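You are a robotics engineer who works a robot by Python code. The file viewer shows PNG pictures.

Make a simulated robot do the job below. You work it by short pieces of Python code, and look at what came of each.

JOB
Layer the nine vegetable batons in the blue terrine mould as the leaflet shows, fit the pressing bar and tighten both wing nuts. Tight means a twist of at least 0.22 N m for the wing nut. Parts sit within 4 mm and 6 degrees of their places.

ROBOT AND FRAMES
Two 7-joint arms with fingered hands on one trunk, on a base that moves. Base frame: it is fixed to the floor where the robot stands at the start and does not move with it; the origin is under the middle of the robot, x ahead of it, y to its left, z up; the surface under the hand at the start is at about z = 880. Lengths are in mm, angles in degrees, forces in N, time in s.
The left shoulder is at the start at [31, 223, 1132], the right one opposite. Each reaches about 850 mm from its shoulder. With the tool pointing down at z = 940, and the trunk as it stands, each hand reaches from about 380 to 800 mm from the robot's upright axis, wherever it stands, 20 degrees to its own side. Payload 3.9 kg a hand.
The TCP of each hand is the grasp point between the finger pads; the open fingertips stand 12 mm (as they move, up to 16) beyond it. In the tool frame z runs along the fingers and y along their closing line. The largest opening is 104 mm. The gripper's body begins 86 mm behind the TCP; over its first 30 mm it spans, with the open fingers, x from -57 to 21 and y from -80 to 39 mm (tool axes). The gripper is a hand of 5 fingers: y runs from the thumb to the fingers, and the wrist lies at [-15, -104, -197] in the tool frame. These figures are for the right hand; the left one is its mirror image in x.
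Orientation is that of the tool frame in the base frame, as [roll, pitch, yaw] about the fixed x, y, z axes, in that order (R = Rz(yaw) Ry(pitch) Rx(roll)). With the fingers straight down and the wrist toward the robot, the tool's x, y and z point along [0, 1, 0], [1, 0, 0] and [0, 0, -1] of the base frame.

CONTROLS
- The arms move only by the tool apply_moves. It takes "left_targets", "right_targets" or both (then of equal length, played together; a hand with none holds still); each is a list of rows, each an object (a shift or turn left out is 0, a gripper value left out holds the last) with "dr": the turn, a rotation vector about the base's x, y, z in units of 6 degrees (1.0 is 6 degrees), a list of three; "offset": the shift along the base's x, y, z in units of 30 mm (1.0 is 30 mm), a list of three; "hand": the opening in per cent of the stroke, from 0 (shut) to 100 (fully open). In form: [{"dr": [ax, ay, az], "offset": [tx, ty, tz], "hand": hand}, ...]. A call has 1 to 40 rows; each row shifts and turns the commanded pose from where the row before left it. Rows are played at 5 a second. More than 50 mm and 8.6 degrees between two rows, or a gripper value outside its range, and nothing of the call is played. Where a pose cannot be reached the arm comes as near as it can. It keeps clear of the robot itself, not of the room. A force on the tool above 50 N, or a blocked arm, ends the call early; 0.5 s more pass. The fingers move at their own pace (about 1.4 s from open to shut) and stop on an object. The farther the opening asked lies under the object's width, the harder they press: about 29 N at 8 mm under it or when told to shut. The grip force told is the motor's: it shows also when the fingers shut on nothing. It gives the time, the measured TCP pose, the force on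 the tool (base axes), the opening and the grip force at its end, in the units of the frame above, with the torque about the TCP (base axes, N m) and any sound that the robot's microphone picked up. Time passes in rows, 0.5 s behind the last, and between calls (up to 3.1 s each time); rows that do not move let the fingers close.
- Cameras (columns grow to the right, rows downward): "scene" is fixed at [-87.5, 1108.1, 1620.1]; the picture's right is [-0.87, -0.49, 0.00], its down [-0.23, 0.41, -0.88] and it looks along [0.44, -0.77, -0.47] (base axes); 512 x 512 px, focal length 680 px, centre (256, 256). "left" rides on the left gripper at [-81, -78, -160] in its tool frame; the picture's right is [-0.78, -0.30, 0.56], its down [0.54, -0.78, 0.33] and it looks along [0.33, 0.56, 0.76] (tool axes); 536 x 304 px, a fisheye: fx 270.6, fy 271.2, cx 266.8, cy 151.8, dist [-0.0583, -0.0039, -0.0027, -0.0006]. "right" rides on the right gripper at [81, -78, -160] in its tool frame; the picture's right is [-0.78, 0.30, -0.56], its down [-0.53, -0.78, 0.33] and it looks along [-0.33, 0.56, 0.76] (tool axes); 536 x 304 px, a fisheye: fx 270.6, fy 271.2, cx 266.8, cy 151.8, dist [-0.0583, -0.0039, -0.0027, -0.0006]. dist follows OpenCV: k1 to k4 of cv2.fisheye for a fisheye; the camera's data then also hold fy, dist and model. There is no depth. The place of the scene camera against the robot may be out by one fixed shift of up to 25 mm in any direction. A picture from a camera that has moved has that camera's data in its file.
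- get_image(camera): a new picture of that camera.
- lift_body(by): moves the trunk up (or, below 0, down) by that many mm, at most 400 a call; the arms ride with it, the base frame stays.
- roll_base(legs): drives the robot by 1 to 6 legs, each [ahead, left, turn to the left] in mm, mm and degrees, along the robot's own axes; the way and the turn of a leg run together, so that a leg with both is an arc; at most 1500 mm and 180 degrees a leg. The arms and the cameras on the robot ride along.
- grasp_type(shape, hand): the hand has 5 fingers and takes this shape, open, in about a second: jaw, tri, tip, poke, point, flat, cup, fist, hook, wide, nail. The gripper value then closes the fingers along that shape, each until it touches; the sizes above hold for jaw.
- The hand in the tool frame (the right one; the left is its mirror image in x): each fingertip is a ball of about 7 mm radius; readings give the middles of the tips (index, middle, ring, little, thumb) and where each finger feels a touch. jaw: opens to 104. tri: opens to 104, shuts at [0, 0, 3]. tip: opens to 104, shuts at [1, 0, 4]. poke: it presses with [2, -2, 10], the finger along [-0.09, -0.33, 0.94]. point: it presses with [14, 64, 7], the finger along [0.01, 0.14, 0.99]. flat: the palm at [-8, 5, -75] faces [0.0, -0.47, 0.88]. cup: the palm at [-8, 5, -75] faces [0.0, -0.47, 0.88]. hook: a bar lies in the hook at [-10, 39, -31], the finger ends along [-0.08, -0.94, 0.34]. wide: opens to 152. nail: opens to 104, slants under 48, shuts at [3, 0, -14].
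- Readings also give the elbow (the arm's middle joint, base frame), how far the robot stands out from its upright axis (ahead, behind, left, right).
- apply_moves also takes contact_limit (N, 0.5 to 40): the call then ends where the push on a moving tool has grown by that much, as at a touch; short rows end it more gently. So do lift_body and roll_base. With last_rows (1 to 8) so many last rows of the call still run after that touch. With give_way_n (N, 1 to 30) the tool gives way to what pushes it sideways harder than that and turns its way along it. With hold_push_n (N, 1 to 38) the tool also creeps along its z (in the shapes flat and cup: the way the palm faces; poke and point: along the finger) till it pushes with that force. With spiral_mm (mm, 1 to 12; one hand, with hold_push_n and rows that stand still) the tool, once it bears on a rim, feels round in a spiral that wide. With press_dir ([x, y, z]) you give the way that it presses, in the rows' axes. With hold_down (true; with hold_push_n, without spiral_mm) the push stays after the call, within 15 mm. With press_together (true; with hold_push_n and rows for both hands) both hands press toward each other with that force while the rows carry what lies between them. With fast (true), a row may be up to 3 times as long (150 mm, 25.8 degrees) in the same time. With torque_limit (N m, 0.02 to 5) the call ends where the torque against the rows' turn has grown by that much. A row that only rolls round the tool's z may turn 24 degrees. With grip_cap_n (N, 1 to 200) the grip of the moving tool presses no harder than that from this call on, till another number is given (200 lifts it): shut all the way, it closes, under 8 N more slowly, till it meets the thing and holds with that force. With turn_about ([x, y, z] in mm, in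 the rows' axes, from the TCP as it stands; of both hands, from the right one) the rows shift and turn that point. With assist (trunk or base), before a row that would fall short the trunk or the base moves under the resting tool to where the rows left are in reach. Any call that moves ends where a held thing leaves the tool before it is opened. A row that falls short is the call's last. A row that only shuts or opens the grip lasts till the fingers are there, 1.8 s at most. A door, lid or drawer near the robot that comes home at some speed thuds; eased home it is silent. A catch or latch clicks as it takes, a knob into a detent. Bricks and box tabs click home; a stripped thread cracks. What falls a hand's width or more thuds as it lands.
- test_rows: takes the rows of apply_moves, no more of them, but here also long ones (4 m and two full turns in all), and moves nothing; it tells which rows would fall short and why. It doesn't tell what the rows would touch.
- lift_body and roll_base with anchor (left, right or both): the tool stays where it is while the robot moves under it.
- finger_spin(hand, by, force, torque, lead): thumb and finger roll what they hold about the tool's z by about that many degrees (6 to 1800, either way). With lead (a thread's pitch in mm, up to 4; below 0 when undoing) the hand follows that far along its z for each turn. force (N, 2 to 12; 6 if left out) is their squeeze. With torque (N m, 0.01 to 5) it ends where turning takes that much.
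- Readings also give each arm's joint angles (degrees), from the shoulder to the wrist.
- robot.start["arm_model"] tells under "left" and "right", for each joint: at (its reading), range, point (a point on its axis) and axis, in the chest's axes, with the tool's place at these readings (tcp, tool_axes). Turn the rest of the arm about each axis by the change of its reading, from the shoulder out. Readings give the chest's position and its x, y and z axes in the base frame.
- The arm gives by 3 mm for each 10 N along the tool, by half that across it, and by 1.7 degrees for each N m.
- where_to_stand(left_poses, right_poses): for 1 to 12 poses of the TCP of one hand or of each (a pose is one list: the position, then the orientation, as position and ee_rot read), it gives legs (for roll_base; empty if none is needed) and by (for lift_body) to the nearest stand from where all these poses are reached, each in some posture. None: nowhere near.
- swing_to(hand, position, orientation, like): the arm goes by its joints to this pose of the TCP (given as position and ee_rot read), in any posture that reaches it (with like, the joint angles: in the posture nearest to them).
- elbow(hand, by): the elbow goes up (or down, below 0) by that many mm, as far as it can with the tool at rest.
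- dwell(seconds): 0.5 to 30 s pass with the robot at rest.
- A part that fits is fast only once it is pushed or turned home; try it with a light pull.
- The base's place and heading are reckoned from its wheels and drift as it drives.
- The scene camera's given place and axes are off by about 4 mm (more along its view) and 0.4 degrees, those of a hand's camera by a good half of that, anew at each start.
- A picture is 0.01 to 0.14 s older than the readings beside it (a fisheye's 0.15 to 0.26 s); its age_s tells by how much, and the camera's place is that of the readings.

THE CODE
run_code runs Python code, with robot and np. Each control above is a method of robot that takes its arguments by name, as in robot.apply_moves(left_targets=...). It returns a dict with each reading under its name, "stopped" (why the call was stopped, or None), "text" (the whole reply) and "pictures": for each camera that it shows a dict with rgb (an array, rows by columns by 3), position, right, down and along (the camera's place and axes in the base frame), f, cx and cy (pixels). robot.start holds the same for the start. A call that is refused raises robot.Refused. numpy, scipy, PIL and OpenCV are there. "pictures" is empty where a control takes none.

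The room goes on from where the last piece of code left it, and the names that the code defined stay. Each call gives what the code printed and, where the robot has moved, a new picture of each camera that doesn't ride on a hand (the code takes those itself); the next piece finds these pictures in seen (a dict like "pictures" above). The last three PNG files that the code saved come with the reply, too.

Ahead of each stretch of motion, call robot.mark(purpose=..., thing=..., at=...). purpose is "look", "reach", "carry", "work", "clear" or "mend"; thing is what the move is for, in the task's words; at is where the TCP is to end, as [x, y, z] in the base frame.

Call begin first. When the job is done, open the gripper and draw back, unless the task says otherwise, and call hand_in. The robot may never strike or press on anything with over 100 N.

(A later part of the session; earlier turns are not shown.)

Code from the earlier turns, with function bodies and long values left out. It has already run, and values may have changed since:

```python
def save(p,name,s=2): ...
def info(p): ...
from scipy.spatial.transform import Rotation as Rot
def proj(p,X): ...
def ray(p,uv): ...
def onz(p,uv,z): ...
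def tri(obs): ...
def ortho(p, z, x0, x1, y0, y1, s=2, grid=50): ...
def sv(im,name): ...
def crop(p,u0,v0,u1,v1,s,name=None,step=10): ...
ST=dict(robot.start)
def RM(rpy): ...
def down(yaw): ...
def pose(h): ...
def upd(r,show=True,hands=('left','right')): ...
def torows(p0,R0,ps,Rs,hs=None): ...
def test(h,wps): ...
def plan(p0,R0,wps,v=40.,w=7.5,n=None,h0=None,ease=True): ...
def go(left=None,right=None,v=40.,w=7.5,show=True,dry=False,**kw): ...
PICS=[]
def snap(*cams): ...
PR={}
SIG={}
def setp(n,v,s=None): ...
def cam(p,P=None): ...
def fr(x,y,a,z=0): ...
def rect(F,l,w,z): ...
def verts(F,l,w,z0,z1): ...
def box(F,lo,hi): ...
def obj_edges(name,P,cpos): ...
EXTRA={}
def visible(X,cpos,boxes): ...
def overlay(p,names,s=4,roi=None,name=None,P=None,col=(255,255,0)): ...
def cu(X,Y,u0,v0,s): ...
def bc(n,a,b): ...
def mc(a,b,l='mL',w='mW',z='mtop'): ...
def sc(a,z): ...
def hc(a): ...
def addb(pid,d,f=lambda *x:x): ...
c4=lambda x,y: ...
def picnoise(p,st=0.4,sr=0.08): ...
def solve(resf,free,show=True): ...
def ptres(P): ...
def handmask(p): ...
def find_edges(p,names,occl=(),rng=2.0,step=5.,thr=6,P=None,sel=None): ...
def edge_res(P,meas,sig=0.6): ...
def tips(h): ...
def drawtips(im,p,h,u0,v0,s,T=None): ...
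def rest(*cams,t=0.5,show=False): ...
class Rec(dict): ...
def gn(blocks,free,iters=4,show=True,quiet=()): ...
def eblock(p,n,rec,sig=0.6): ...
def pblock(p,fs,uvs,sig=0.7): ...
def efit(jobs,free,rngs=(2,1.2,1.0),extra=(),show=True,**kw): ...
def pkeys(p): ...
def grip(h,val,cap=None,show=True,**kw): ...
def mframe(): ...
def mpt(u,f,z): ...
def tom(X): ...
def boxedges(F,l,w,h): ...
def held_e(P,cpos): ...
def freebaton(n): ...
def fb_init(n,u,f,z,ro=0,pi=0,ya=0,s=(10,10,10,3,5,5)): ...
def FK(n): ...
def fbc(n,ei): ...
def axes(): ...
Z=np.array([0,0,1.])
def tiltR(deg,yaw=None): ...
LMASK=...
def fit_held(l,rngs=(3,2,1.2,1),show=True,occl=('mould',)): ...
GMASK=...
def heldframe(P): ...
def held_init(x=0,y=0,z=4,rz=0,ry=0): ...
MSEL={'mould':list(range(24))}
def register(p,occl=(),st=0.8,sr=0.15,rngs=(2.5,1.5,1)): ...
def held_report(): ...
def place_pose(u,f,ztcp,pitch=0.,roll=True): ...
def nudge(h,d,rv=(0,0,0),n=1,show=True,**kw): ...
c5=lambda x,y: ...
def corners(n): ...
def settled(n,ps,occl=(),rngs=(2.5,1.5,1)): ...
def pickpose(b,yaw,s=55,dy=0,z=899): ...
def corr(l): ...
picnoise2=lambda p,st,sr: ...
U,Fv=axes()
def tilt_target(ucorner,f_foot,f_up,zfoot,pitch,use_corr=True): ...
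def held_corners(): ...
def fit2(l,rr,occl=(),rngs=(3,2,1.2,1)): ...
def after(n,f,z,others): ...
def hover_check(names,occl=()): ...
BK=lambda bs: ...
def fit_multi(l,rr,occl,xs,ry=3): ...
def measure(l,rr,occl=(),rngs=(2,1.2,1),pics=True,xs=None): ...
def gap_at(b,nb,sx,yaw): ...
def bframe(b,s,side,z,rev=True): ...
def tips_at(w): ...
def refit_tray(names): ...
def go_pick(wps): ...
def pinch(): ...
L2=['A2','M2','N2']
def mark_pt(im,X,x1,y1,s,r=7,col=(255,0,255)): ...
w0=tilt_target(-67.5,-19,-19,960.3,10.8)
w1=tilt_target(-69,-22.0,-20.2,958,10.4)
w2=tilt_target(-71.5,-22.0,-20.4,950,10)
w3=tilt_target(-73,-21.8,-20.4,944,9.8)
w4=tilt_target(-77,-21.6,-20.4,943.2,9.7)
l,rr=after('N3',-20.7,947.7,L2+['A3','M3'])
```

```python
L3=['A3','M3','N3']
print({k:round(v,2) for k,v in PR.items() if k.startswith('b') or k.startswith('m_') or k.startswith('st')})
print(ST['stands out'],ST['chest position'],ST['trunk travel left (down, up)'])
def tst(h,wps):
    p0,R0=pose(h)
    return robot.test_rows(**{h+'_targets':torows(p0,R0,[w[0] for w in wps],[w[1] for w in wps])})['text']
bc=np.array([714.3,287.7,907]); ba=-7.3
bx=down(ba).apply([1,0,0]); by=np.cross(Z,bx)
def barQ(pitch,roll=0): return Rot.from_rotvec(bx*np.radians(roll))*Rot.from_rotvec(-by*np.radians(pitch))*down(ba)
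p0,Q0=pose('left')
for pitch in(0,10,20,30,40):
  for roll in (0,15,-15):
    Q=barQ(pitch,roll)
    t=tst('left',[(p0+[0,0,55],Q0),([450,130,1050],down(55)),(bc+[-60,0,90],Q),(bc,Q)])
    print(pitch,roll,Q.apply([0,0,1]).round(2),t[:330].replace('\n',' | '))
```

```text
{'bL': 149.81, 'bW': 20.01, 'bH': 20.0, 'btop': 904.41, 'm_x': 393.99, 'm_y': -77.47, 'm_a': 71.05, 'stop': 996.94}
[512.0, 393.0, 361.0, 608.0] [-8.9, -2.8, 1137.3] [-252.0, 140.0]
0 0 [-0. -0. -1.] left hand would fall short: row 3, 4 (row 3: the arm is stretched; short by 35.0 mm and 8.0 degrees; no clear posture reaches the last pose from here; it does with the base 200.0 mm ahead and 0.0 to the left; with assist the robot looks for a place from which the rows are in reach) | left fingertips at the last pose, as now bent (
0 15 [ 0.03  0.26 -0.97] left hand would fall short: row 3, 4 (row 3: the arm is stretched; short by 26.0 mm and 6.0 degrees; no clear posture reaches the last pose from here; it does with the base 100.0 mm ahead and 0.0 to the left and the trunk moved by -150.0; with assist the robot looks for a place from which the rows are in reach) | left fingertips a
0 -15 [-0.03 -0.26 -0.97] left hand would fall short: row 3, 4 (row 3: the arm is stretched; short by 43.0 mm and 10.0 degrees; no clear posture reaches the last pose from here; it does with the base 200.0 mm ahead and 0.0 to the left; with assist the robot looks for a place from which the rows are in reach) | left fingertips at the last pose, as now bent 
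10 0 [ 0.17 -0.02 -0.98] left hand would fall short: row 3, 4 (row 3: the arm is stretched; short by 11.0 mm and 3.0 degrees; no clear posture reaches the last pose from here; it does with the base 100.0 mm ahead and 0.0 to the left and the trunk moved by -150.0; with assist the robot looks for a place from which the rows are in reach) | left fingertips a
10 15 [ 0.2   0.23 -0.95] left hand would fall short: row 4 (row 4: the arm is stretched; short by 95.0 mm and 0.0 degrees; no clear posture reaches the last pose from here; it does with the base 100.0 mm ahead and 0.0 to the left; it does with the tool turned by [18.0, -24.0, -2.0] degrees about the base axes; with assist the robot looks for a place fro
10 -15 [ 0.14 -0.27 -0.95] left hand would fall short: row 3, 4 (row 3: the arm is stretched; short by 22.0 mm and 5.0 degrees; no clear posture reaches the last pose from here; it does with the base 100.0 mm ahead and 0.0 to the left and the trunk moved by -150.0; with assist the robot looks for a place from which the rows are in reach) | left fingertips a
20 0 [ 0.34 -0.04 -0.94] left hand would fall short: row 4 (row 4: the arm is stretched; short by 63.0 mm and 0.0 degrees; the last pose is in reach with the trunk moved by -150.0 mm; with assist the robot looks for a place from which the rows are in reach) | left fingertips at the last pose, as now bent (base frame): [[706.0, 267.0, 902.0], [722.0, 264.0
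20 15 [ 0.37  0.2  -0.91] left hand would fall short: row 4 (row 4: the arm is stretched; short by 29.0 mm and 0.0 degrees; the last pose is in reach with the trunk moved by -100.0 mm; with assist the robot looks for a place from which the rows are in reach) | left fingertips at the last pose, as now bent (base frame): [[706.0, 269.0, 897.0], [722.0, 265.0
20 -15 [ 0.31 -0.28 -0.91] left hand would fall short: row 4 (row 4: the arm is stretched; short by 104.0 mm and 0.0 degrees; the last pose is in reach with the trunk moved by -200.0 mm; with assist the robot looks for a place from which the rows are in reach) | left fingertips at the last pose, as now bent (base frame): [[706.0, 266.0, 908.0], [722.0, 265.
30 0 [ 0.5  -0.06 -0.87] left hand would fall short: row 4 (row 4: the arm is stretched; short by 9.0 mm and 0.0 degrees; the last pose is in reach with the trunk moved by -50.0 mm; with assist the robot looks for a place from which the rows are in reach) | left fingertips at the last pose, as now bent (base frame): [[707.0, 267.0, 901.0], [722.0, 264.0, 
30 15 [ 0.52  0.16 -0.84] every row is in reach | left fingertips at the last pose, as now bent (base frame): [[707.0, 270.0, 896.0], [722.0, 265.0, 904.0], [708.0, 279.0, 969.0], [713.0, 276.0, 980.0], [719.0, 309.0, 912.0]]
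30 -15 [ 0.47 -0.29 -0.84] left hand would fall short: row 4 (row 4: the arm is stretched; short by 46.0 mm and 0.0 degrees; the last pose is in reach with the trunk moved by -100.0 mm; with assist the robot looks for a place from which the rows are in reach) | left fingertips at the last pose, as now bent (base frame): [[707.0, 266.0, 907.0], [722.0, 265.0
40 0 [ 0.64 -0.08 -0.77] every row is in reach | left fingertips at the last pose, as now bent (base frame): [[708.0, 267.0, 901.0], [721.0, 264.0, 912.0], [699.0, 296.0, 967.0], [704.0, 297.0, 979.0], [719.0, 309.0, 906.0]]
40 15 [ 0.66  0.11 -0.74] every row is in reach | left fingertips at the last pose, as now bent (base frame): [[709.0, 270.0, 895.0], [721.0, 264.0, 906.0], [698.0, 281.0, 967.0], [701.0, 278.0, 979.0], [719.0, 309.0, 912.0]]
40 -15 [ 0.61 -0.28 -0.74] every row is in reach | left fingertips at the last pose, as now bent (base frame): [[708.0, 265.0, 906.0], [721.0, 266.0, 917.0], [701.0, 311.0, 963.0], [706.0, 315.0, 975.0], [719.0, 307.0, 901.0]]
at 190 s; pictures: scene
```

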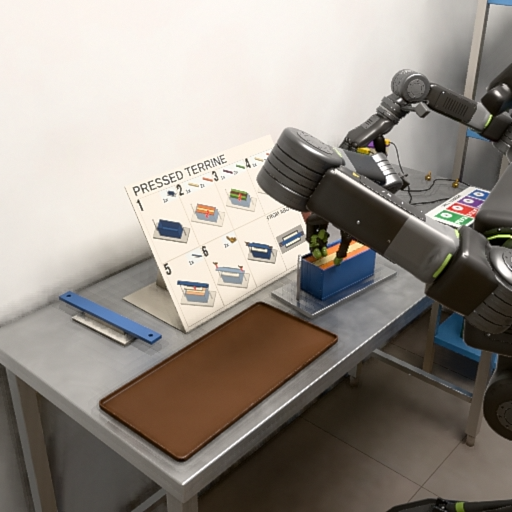

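```python
sc=[p for p in PICS if p['cam']=='scene']
print(len(sc),[(p['id'],p['cam']) for p in PICS][:20])
ps=[snap('scene') for i in range(6)]
avg=dict(ps[0]); avg['rgb']=np.mean([p['rgb'].astype(float) for p in ps],0).astype(np.uint8)
crop(avg,50,280,175,355,12,'a.png')
# hand pictures that show the bar
out=[]
for p in PICS:
    if p['cam']=='left':
        uv=proj(cam(p),[[714,288,900],[600,303,905]])
        if (0<uv[0,0]<536 and 0<uv[0,1]<304): out.append((p['id'],uv[0].round(),p['position'].round()))
print(out)
```

```text
17 [(0, 'scene'), (1, 'left'), (2, 'right'), (3, 'left'), (4, 'right'), (5, 'scene'), (6, 'left'), (7, 'scene'), (8, 'left'), (9, 'right'), (10, 'left'), (11, 'right'), (12, 'scene'), (13, 'left'), (14, 'scene'), (15, 'left'), (16, 'right'), (17, 'scene'), (18, 'left'), (19, 'right')]
[(1, array([328., 125.]), array([ 414.,  232., 1357.])), (3, array([326.,  39.]), array([ 374.,  349., 1202.])), (15, array([131., 229.]), array([ 330., -129., 1190.])), (18, array([216., 213.]), array([ 289., -138., 1099.])), (20, array([207., 209.]), array([ 297., -127., 1074.])), (22, array([147., 220.]), array([ 319.,  -90., 1133.])), (24, array([114., 218.]), array([ 336.,  -81., 1139.])), (26, array([109., 219.]), array([ 340.,  -77., 1141.])), (28, array([109., 218.]), array([ 340.,  -78., 1143.])), (30, array([109., 218.]), array([ 340.,  -78., 1143.])), (32, array([135., 224.]), array([ 331.,  -93., 1128.])), (34, array([133., 220.]), array([ 331., -109., 1129.])), (36, array([133., 216.]), array([ 332., -114., 1130.])), (41, array([197., 224.]), array([ 288., -128., 1118.])), (43, array([189., 216.]), array([ 291., -150., 1086.])), (45, array([188., 211.]), array([ 293., -153., 1085.])), (47, array([189., 211.]), array([ 295., -151., 1087.])), (49, array([188.,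 211.]), array([ 294., -154., 1087.])), (51, array([334.,  12.]), array([ 477.,  394., 1090.])), (58, array([204., 210.]), array([ 276., -132., 1114.])), (60, array([197., 212.]), array([ 265., -140., 1098.])), (62, array([199., 213.]), array([ 267., -140., 1102.])), (64, array([193., 214.]), array([ 266., -144., 1088.])), (66, array([191., 215.]), array([ 265., -146., 1083.])), (69, array([535.,  21.]), array([ 451.,  253., 1088.])), (71, array([181., 228.]), array([ 311., -124., 1125.])), (73, array([175., 222.]), array([ 319., -143., 1110.])), (75, array([174., 222.]), array([ 320., -142., 1106.])), (78, array([183., 221.]), array([ 296., -119., 1130.])), (80, array([167., 225.]), array([ 291., -119., 1105.])), (82, array([167., 225.]), array([ 291., -119., 1105.])), (88, array([183., 210.]), array([ 285., -113., 1132.])), (90, array([171., 209.]), array([ 276., -125., 1109.])), (92, array([169., 210.]), array([ 276., -126., 1105.])), (95, array([153., 227.]), array([ 321.,  -99., 1144.])), (97, array([136., 219.]), array([ 329., -106., 1134.])), (99, array([136., 219.]), array([ 329., -107., 1131.])), (101, array([135., 219.]), array([ 329., -108., 1132.])), (104, array([147., 215.]), array([ 304.,  -91., 1147.])), (106, array([138., 213.]), array([ 311., -104., 1128.])), (108, array([138., 210.]), array([ 311., -104., 1126.])), (110, array([137., 210.]), array([ 310., -105., 1128.])), (113, array([146., 206.]), array([ 293.,  -86., 1148.])), (115, array([131., 211.]), array([ 286.,  -87., 1132.])), (117, array([131., 211.]), array([ 286.,  -87., 1132.]))]
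at 190 s; pictures: a.png
```

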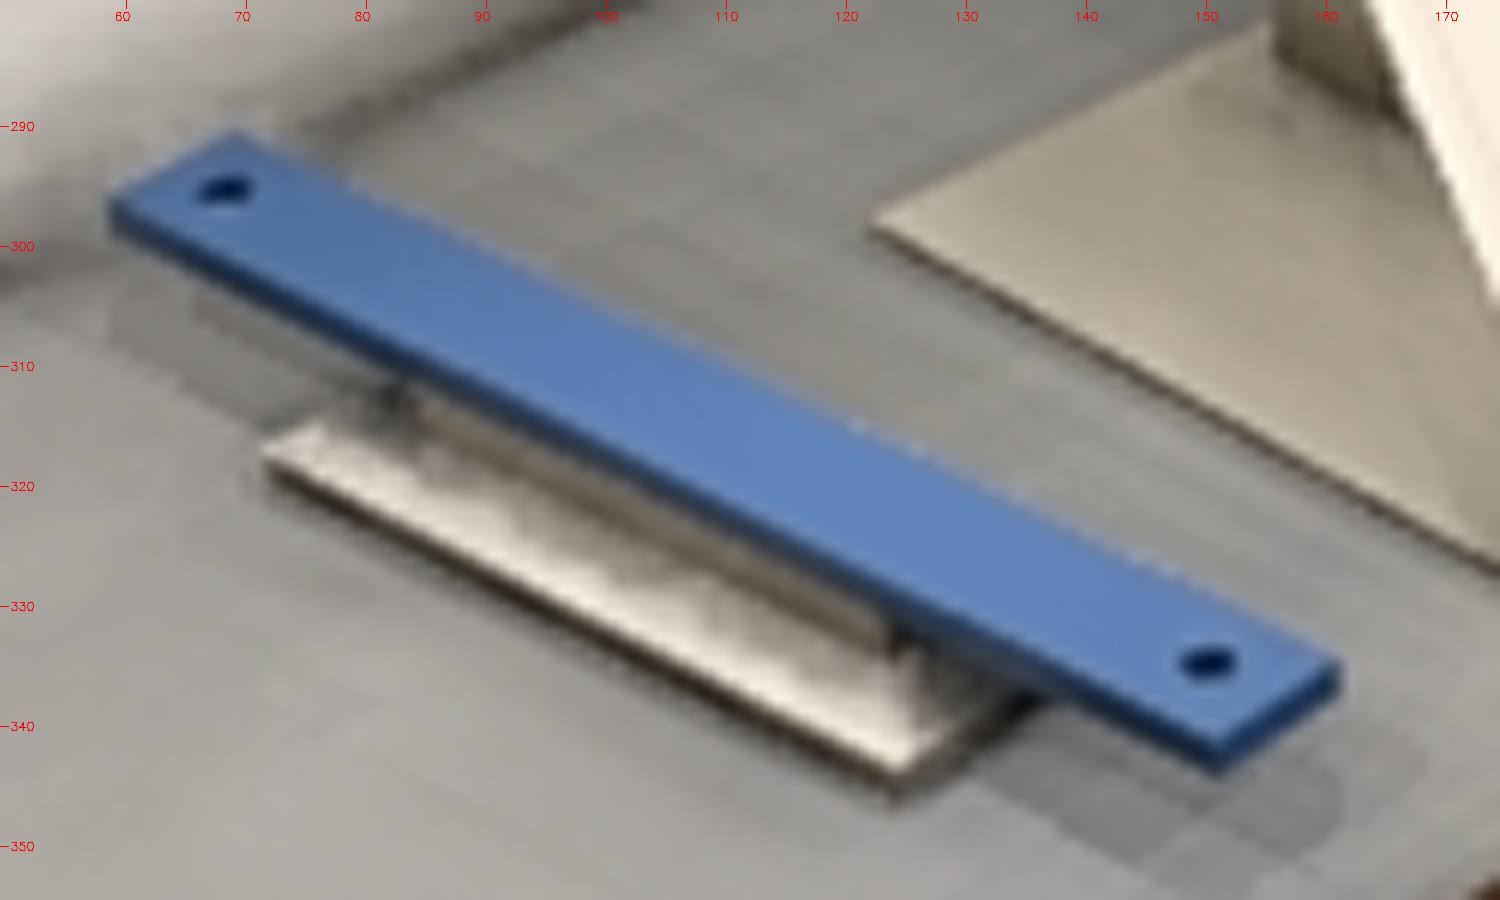

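```python
q=cam(avg)
def tob(X): d=np.asarray(X)-[714.3,287.7,0]; return np.array([d@bx,d@by,d[2]]).round(1)
for nm,uv,z in[('bar c',(151,341),908.2),('bar c bottom',(151,344),902),('plate near top',(124.3,343.3),886.5),('plate near bot',(124.3,346.3),880.5),('plate far top',(71.3,317),886.5),('rib near bot',(124.2,334.5),886.5),('rib far bot',(82,314.3),886.5),('hole n',(150.2,334.8),908.2),('hole f',(68.3,295.2),908.2)]:
    print(nm,tob(onz(q,uv,z)))
print([k for k in EXTRA])
print({k:round(v,2) for k,v in PR.items() if not k.startswith('p') or k.startswith('pl') or k.startswith('pb')})
crop(PICS[1],250,60,400,200,9,'a.png'); crop(PICS[51],280,0,420,110,9,'b.png'); crop(PICS[0],300,250,512,512,5,'c.png',step=20)
```

```text
bar c [-129.2   12.5  908.2]
bar c bottom [-129.3   13.3  902. ]
plate near top [-72.1  26.8 886.5]
plate near bot [-72.6  27.9 880.5]
plate far top [ 76.1  28.  886.5]
rib near bot [-51.1   6.9 886.5]
rib far bot [ 66.9   8.7 886.5]
hole n [-114.2   -0.7  908.2]
hole f [115.8  -0.9 908.2]
['held', 'A', 'M', 'N', 'A2', 'M2', 'N2', 'A3', 'M3', 'N3']
{'left_t0': -0.76, 'left_r0': -0.14, 'left_t1': -0.81, 'left_r1': -0.03, 'left_t2': 1.25, 'left_r2': -0.06, 'right_t0': 2.91, 'right_r0': -0.39, 'right_t1': 2.61, 'right_r1': -0.2, 'right_t2': 0.35, 'right_r2': 0.02, 'scene_t0': -15.72, 'scene_r0': -0.32, 'scene_t1': -11.28, 'scene_r1': 0.42, 'scene_t2': -3.34, 'scene_r2': -0.31, 'O1_x': 530.54, 'O1_y': 411.8, 'O1_a': 77.69, 'O2_x': 490.18, 'O2_y': 418.92, 'O2_a': 82.52, 'O3_x': 459.23, 'O3_y': 425.57, 'O3_a': 82.69, 'G1_x': 440.0, 'G1_y': 330.09, 'G1_a': -8.71, 'P_x': 439.67, 'P_y': 293.38, 'P_a': -9.82, 'G2_x': 422.79, 'G2_y': 250.38, 'G2_a': -5.98, 'O4_x': 423.71, 'O4_y': 213.04, 'O4_a': -9.73, 'Y1_x': 416.5, 'Y1_y': 169.34, 'Y1_a': -9.58, 'Y2_x': 425.8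, 'Y2_y': 132.37, 'Y2_a': -17.54, 'bL': 149.81, 'bW': 20.01, 'bH': 20.0, 'btop': 904.41, 'm_x': 393.99, 'm_y': -77.47, 'm_a': 71.05, 'mL': 164.24, 'mW': 74.44, 'mt': 3.97, 'mtop': 964.5, 'mfl': 897.0, 'sD': 114.59, 'stop': 996.94, 'sr': 3.76, 'B_x': 714.26, 'B_y': 287.68, 'B_a': -7.29, 'BL': 259.44, 'BW': 27.41, 'Btop': 908.25, 'BT': 6.58, 'WL': 148.78, 'WW': 58.68, 'Wtop': 887.92, 'h_x': -52.18, 'h_y': 1.03, 'h_z': 5.96, 'h_rx': 1.87, 'h_ry': 4.76, 'h_rz': -0.71, 'A_u': 1.6, 'A_f': 20.8, 'A_z': 907.5, 'A_ro': 0.0, 'A_pi': 0.0, 'A_ya': 0.0, 'M_u': 1.6, 'M_f': 0.0, 'M_z': 907.5, 'M_ro': 0.0, 'M_pi': 0.0, 'M_ya': 0.0, 'N_u': 1.5, 'N_f': -21.0, 'N_z': 907.5, 'N_ro': 0.0, 'N_pi': 0.0, 'N_ya': 0.0, 'A2_u': 1.5, 'A2_f': 21.0, 'A2_z': 927.6, 'A2_ro': 0.0, 'A2_pi': 0.0, 'A2_ya': 0.0, 'M2_u': 1.5, 'M2_f': 0.8, 'M2_z': 927.6, 'M2_ro': 0.0, 'M2_pi': 0.0, 'M2_ya': 0.0, 'N2_u': 1.5, 'N2_f': -21.0, 'N2_z': 927.6, 'N2_ro': 0.0, 'N2_pi': 0.0, 'N2_ya': 0.0, 'A3_u': 1.5, 'A3_f': 21.3, 'A3_z': 947.7, 'A3_ro': 0.0, 'A3_pi': 0.0, 'A3_ya': 0.0, 'M3_u': 1.5, 'M3_f': 0.6, 'M3_z': 947.7, 'M3_ro': 0.0, 'M3_pi': 0.0, 'M3_ya': 0.0, 'N3_u': 1.5, 'N3_f': -20.7, 'N3_z': 947.7, 'N3_ro': 0.0, 'N3_pi': 0.0, 'N3_ya': 0.0}
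at 190 s; pictures: a.png, b.png, c.png
```

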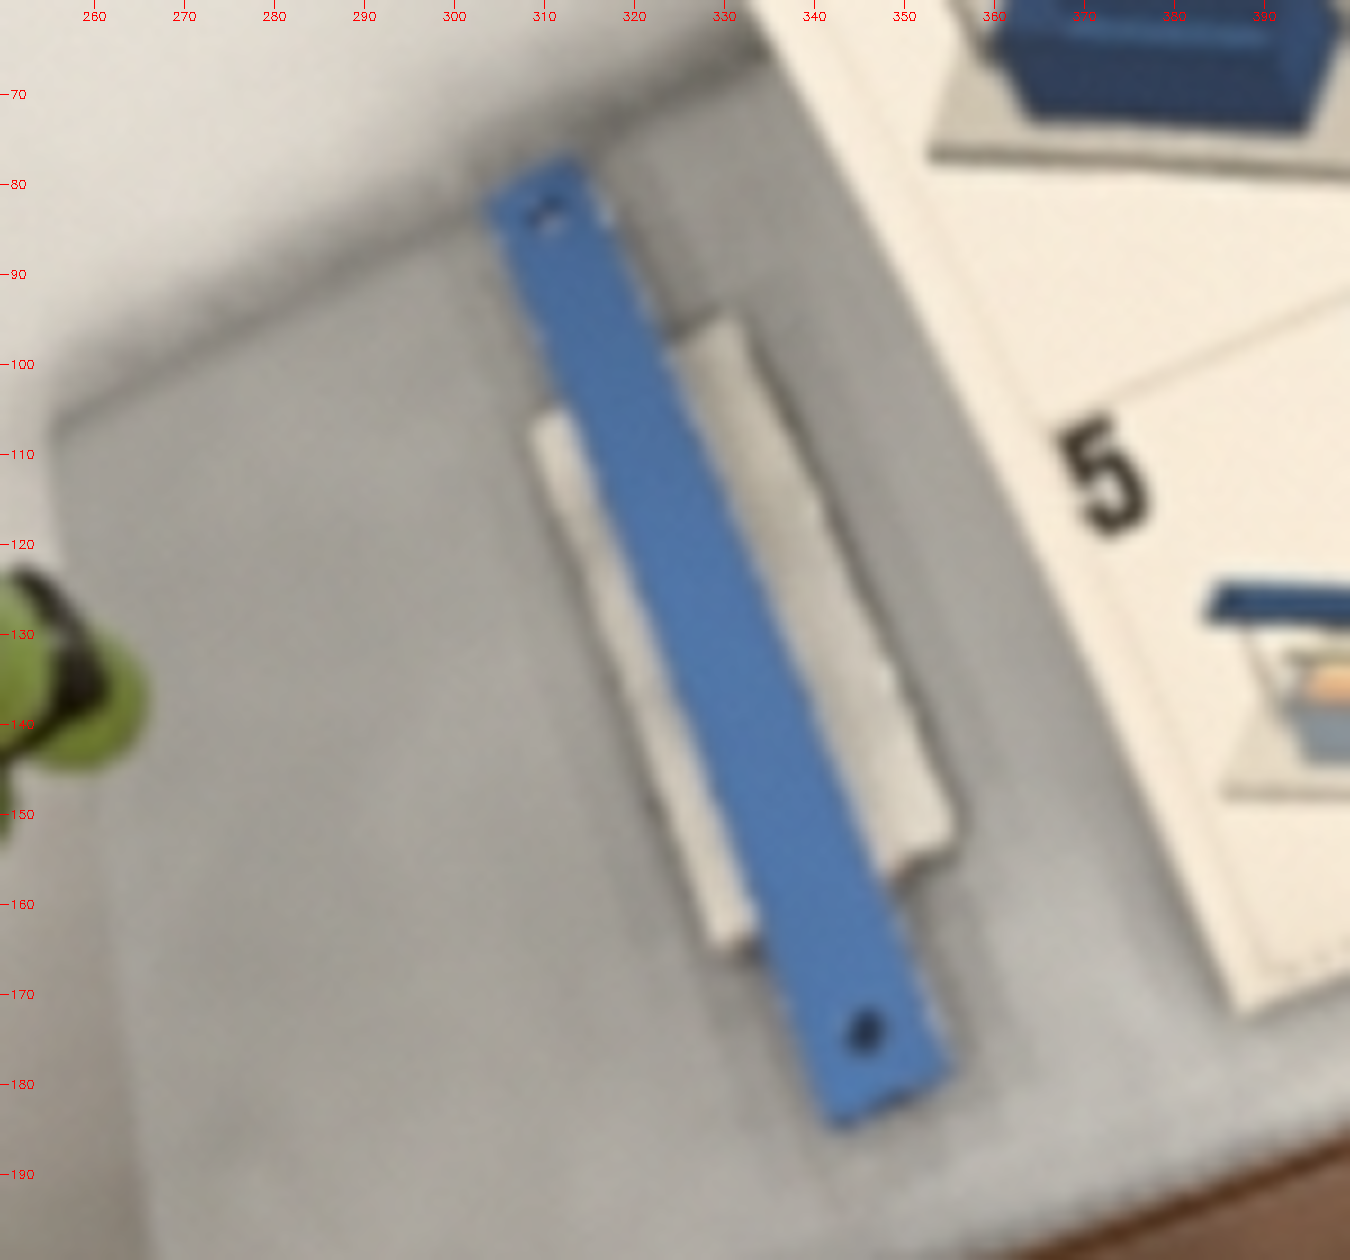

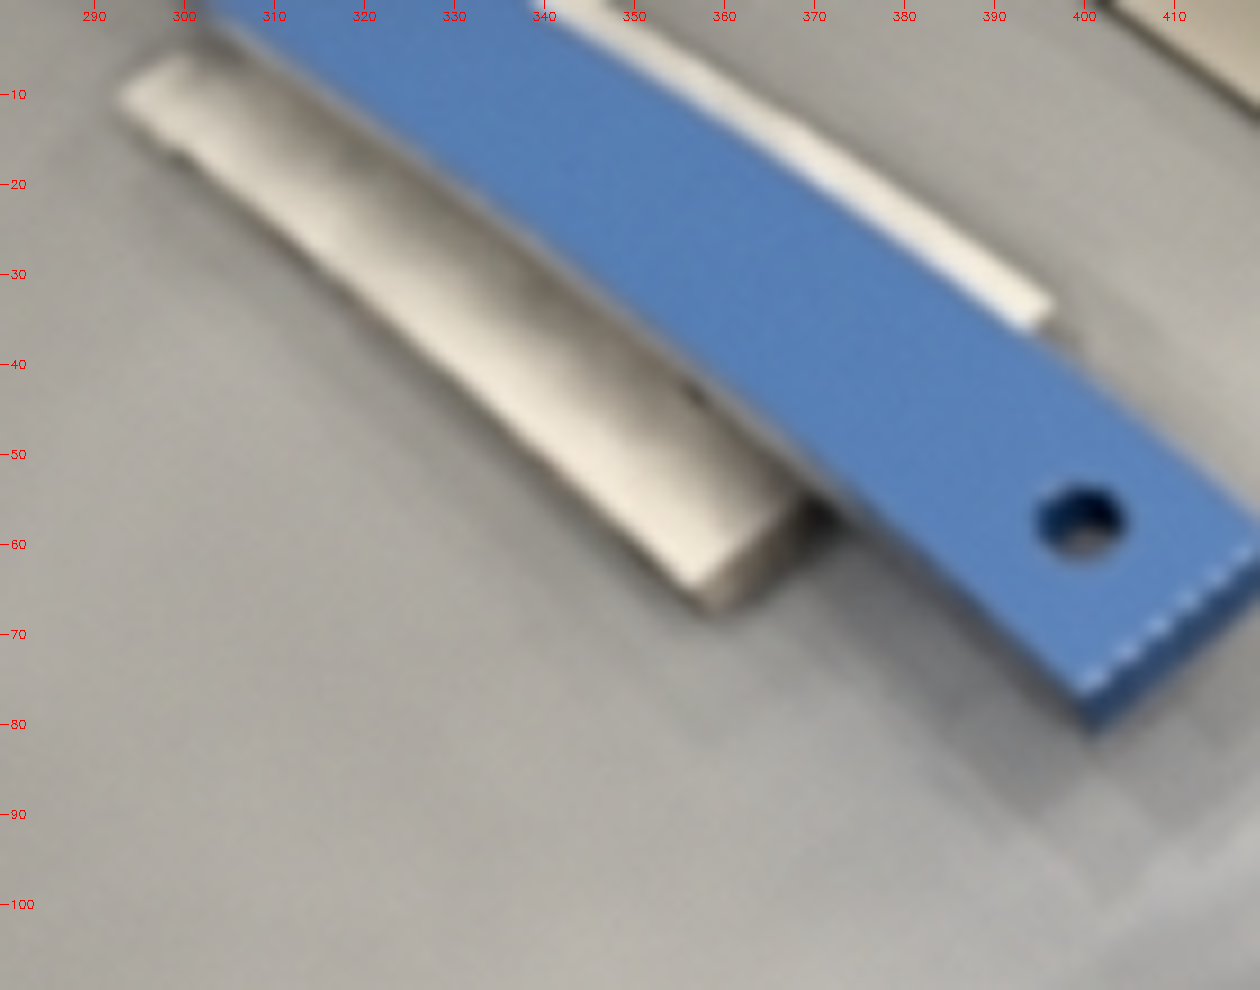

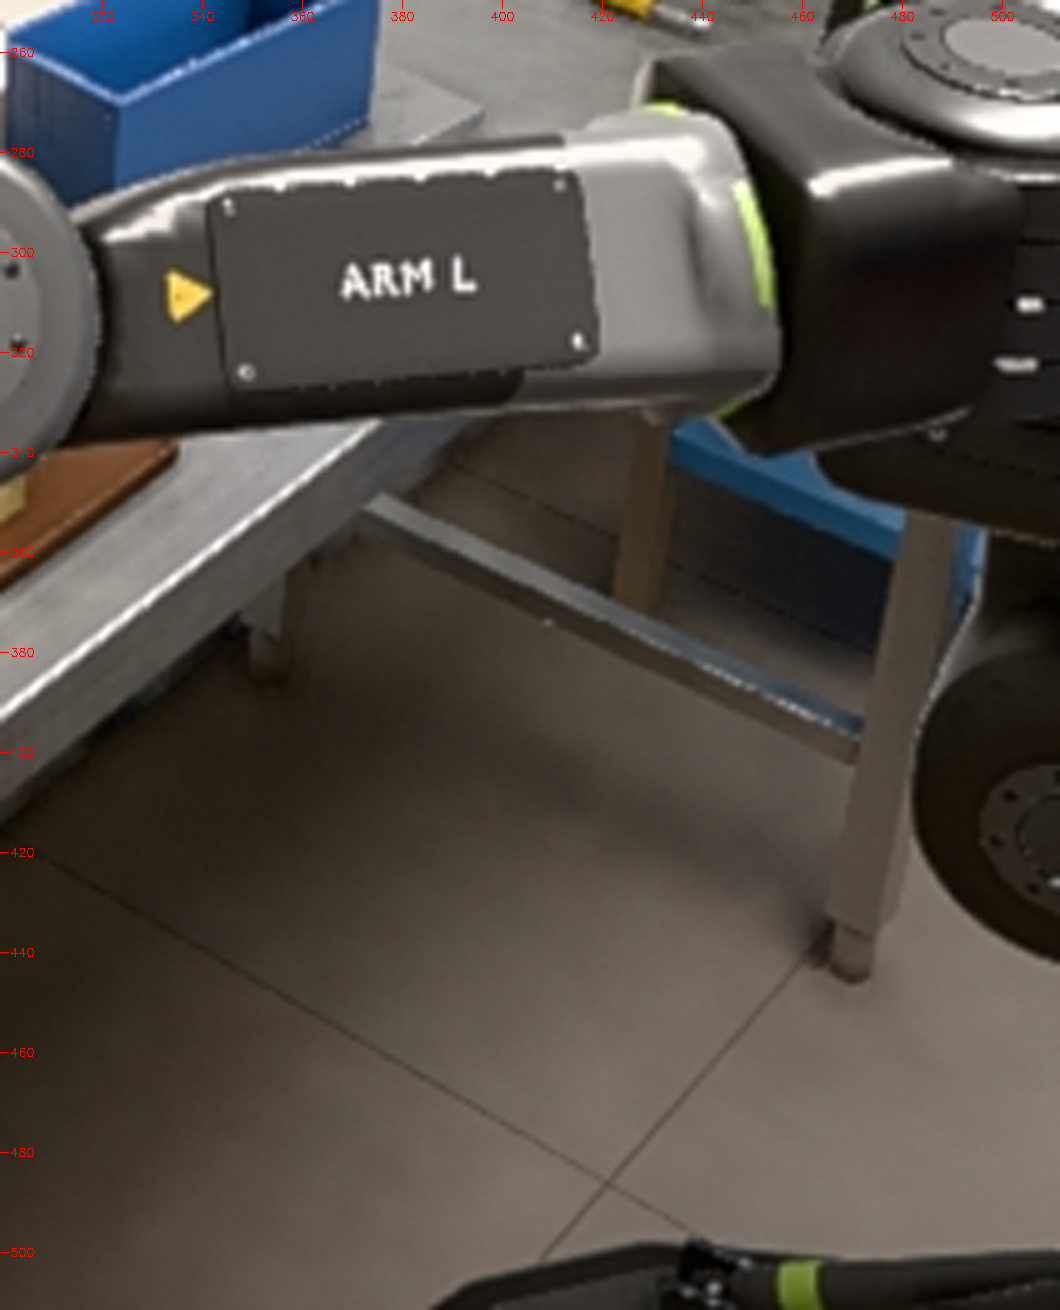

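```python
print(robot.start['arm_model']['left'])
p0,Q0=pose('left')
for pitch,off,roll in((35,0,0),(33,0,0),(32,0,0),(30,-10,0),(28,-10,3),(25,-20,4)):
    Q=barQ(pitch,roll); g=bc+off*bx+[0,0,1]
    Rz=Rot.from_euler('z',PR['m_a']-ba,degrees=True); Qm=Rz*Q
    t=tst('left',[(p0+[0,0,55],Q0),([450,130,1050],down(55)),(g+[-40,0,70],Q),(g,Q),(g+[-10,0,60],Q),([520,250,1050],Rot.from_euler('z',30,degrees=True)*Q),(mpt(off,0,1040),Qm),(mpt(off,0,985),Qm)])
    print(pitch,off,roll,t[:420].replace('\n',' | '))
for pitch in(0,10,20):
    Q=barQ(pitch); Qm=Rz*Q
    E=lambda p,Q:[float(x) for x in list(p)+list(Q.as_euler('xyz',degrees=True))]
    print(pitch,robot.where_to_stand(left_poses=[E(bc,Q),E(bc+[0,0,50],Q)])['text'], robot.where_to_stand(left_poses=[E(bc,Q),E(bc+[0,0,50],Q),E(mpt(0,0,1030),Qm),E(mpt(0,0,985),Qm)])['text'])
```

```text
{'at': [94.73, 47.71, -36.28, 95.76, 66.61, -115.22, 31.34], 'range': [[-66.0, 170.0], [-23.0, 147.0], [-147.0, 147.0], [2.0, 144.0], [-164.0, 164.0], [-115.0, 115.0], [-172.0, 172.0]], 'point': [[38.3, 152.6, 0.7], [38.3, 222.1, 0.7], [104.2, 294.8, 6.3], [265.3, 456.4, 36.2], [308.4, 424.8, 119.3], [369.9, 327.9, 289.9], [406.2, 327.9, 248.6]], 'axis': [[0.0001, -1.0, -0.0009], [-0.0839, -0.0009, 0.9965], [-0.6705, -0.7397, -0.0571], [0.6439, -0.542, -0.5401], [-0.2994, 0.4711, -0.8297], [-0.3906, -0.8539, -0.3439], [-0.66, -0.0006, 0.7513]], 'slides': [False, False, False, False, False, False, False], 'tcp': [488.9, 313.1, 101.1], 'tool_axes': [[-0.0001, 1.0, 0.0008], [0.9972, 0.0, 0.075], [0.075, 0.0008, -0.9972]]}
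35 0 0 every row is in reach | left fingertips at the last pose, as now bent (base frame): [[413.0, -89.0, 979.0], [418.0, -76.0, 989.0], [384.0, -86.0, 1046.0], [385.0, -81.0, 1058.0], [374.0, -69.0, 984.0]]
33 0 0 every row is in reach | left fingertips at the last pose, as now bent (base frame): [[413.0, -89.0, 979.0], [418.0, -76.0, 988.0], [385.0, -84.0, 1047.0], [386.0, -79.0, 1058.0], [374.0, -69.0, 984.0]]
32 0 0 every row is in reach | left fingertips at the last pose, as now bent (base frame): [[413.0, -89.0, 979.0], [418.0, -76.0, 988.0], [385.0, -83.0, 1047.0], [386.0, -78.0, 1058.0], [374.0, -69.0, 984.0]]
30 -10 0 every row is in reach | left fingertips at the last pose, as now bent (base frame): [[409.0, -99.0, 979.0], [415.0, -85.0, 988.0], [382.0, -91.0, 1047.0], [384.0, -85.0, 1059.0], [371.0, -79.0, 984.0]]
28 -10 3 every row is in reach | left fingertips at the last pose, as now bent (base frame): [[409.0, -99.0, 978.0], [415.0, -85.0, 986.0], [386.0, -90.0, 1047.0], [388.0, -83.0, 1059.0], [371.0, -79.0, 985.0]]
25 -20 4 every row is in reach | left fingertips at the last pose, as now bent (base frame): [[405.0, -109.0, 978.0], [412.0, -95.0, 985.0], [385.0, -97.0, 1048.0], [387.0, -90.0, 1059.0], [367.0, -89.0, 986.0]]
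0 legs: [[150.0, 150.0, 0.0], [0.0, 0.0, -15.0]]
by: 0.0 legs: [[150.0, 150.0, 0.0], [0.0, 0.0, -15.0]]
by: 0.0
10 legs: [[150.0, 75.0, 0.0], [0.0, 0.0, -15.0]]
by: 0.0 legs: [[150.0, 75.0, 0.0], [0.0, 0.0, -15.0]]
by: 0.0
20 legs: [[150.0, 75.0, 0.0]]
by: 0.0 legs: [[150.0, 0.0, 0.0], [0.0, 0.0, -15.0]]
by: 0.0
at 190 s; pictures: scene
```

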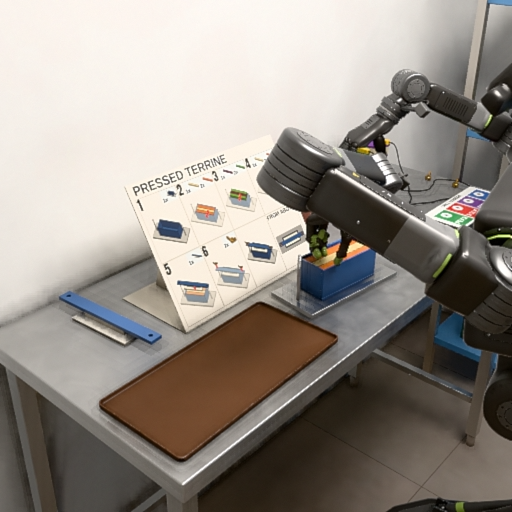

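```python
Qb=barQ(32,0.5); gb=bc+(-8)*bx; gb[2]=907.5
p0,Q0=pose('left')
robot.mark(purpose='reach',thing='pressing bar',at=list(gb))
wps=[(p0+[0,0,50],tiltR(2,69),29),([415,100,1045],Rot.from_euler('z',55,degrees=True)*barQ(10),43),([490,255,1030],Rot.from_euler('z',22,degrees=True)*barQ(24)),([625,304,985],barQ(32,0.5)),(gb-8*bx+[0,0,27],Qb)]
go(left=wps,v=45,dry=True)
r=go(left=wps,v=45)
print(r['left_joint angles'],r['left_elbow'],r['left_fingertips'],r['chest position'])
l=rest('left',t=0.6); l['maskpoly']=LMASK; picnoise(l,2,0.2)
sv(drawtips(overlay(l,['bar'],3,(0,0,536,304)),l,'left',0,0,3),'a.png')
```

```text
17 every row is in reach
left fingertips at the last pose, as now bent (base frame): [[691.0, 269.0, 929.0], [705.0, 266.0, 938.0], [692.0, 297.0, 996.0], [697.0, 297.0, 1008.0], [703.0, 311.0, 934.0]]
t 193.4 stopped: None
  left [698.6, 289.3, 933.8] [-179.8, -31.9, -7.5] F [-0.7, 0.0, 0.2] M [0.01, 0.02, 0.03] gap 43.1 grip 0.0
   left joints allow a turn about the tool's z of [10.0, -80.0]
[92.1, 32.4, -90.3, 31.8, 134.7, -68.8, -118.6] [318.5, 382.8, 1121.8] [[-8.6, 28.7, 3.9], [7.8, 29.3, 4.3], [25.2, -6.9, -55.1], [35.6, -8.0, -61.8], [0.4, -29.9, 3.1]] [-6.6, -1.4, 1135.8]
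at 194 s; pictures: scene, a.png
```

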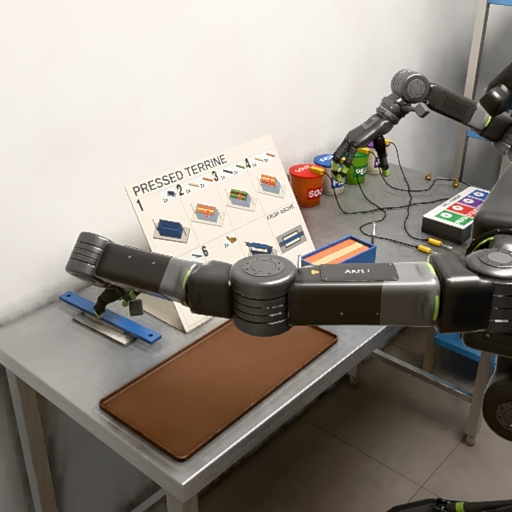

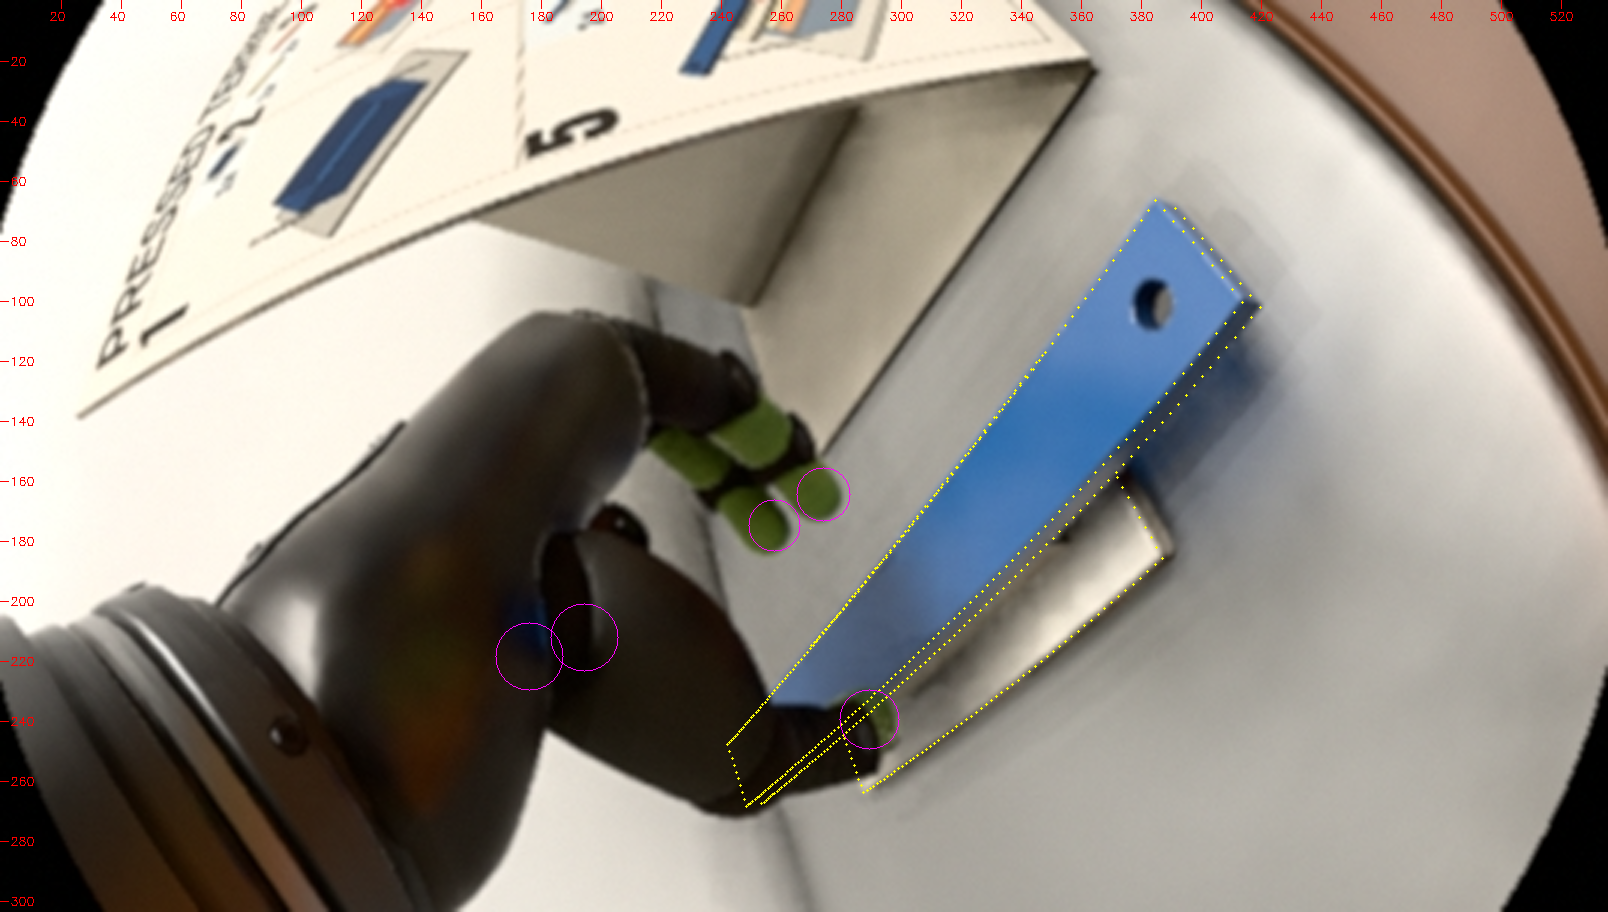

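```python
print(LMASK,GMASK,MSEL)
lb=l
crop(l,330,50,440,200,9,'a.png')
```

```text
[[(0, 90), (200, 100), (256, 120), (280, 150), (290, 175), (280, 186), (262, 196), (250, 200), (256, 222), (290, 217), (299, 232), (292, 252), (250, 270), (180, 250), (180, 304), (0, 304)]] [[(0, 90), (200, 100), (256, 120), (280, 150), (294, 174), (292, 186), (250, 207), (248, 215), (290, 208), (297, 222), (292, 250), (250, 268), (180, 250), (180, 304), (0, 304)]] {'mould': [0, 1, 2, 3, 4, 5, 6, 7, 8, 9, 10, 11, 12, 13, 14, 15, 16, 17, 18, 19, 20, 21, 22, 23]}
at 194 s; pictures: a.png
```

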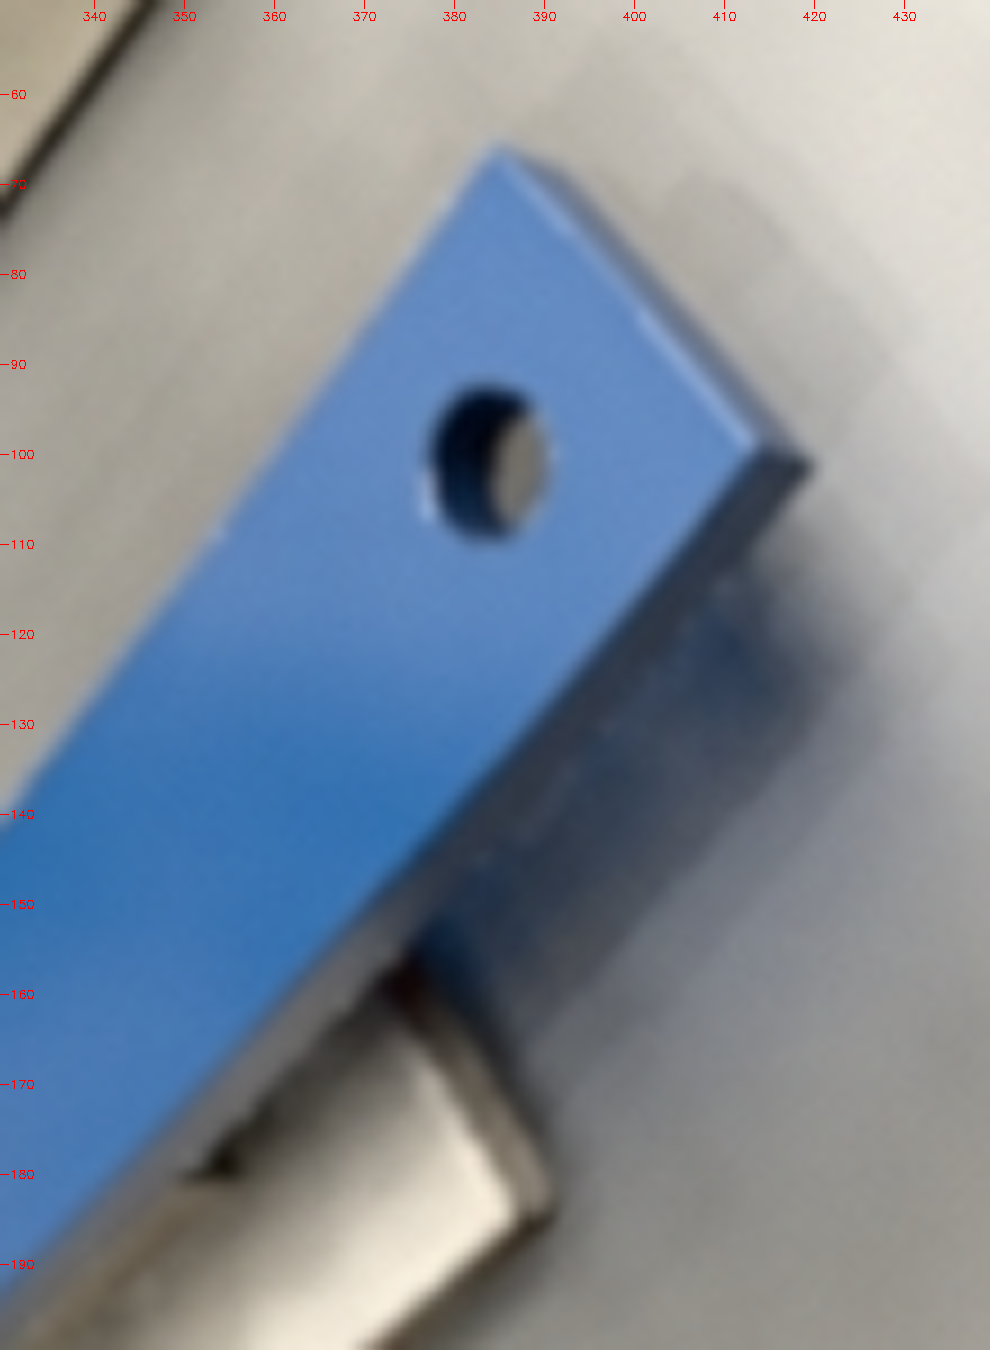

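```python
def bar_edges(F,P,holes=True):
    l,w,t=P['BL'],P['BW'],P['BT']
    E=rect(F,l,w,0)+rect(F,l,w,-t)+rect(F,P['WL'],P['WW'],-P['Wd'])+rect(F,P['WL'],P['WW'],-P['Wd']-P['WT'])
    if holes:
        an=np.linspace(0,2*np.pi,11); rr_=P['Hr']/np.cos(np.pi/10)**0.67
        for sg in(-1,1):
            c=F[0]+np.stack([sg*P['HD']+rr_*np.cos(an),rr_*np.sin(an),0*an],1)@F[1].T
            E+=[(c[i],c[i+1]) for i in range(10)]
    B=[box(F,[-l/2,-w/2,-t],[l/2,w/2,0]),box(F,[-P['WL']/2,-P['WW']/2,-P['Wd']-P['WT']],[P['WL']/2,P['WW']/2,-P['Wd']]),box(F,[-59,-7,-P['Wd']],[59,7,-t])]
    return E,B
EXTRA['tbar']=lambda P,c: bar_edges(fr(P['B_x'],P['B_y'],P['B_a'],P['Btop']),P)
setp('Wd',21,2); setp('WT',5.5,2); setp('Hr',4.5,1); setp('HD',114.8,1)
lb['maskpoly']=[[(0,90),(200,100),(256,120),(285,150),(286,175),(262,190),(250,200),(256,228),(292,224),(303,240),(296,262),(250,275),(180,250),(180,304),(0,304)]]
picnoise(lb,1.5,0.15)
for i in (1,3,51):
    print(i,[round(PR.get(k,9),2) for k in pkeys(PICS[i])],PICS[i].get('maskpoly') is not None)
    if pkeys(PICS[i])[0] not in PR: picnoise(PICS[i],1.2,0.15)
BKEYS=['B_x','B_y','B_a','Btop','BL','BW','BT','WL','WW','Wd','WT','Hr','HD']
efit([(lb,['tbar'])],pkeys(lb),rngs=(3,2),step=4,show=False); print(corr(lb))
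bl=efit([(avg,['tbar']),(PICS[1],['tbar']),(PICS[3],['tbar']),(PICS[51],['tbar']),(lb,['tbar'])],BKEYS+pkeys(lb),rngs=(2,1.5,1.2,1),step=4)
print(corr(lb))
overlay(lb,['tbar'],7,(270,50,440,270),'a.png'); overlay(avg,['tbar'],12,(50,280,175,355),'b.png')
```

```text
1 [-0.07, 0.26, -0.15, -0.09, -0.02, 0.02] True
3 [-0.46, -0.63, 0.84, -0.02, 0.23, -0.11] True
51 [-1.2, -1.31, -0.83, 0.14, 0.05, -0.05] True
(array([0.59, 0.4 , 0.  ]), array([ 0.02, -0.03,  0.09]))
n 1563 med 0.11 B_x=714.44±0.15 B_y=287.60±0.05 B_a=-7.29±0.03 Btop=908.44±0.11 BL=259.61±0.32 BW=27.41±0.08 BT=7.02±0.15 WL=148.85±0.37 WW=58.52±0.11 Wd=20.52±0.13 WT=0.39±0.45 Hr=4.37±0.06 HD=114.80±0.14
(array([0.73, 0.22, 0.06]), array([-0.1 , -0.02,  0.05]))
at 194 s; pictures: a.png, b.png
```

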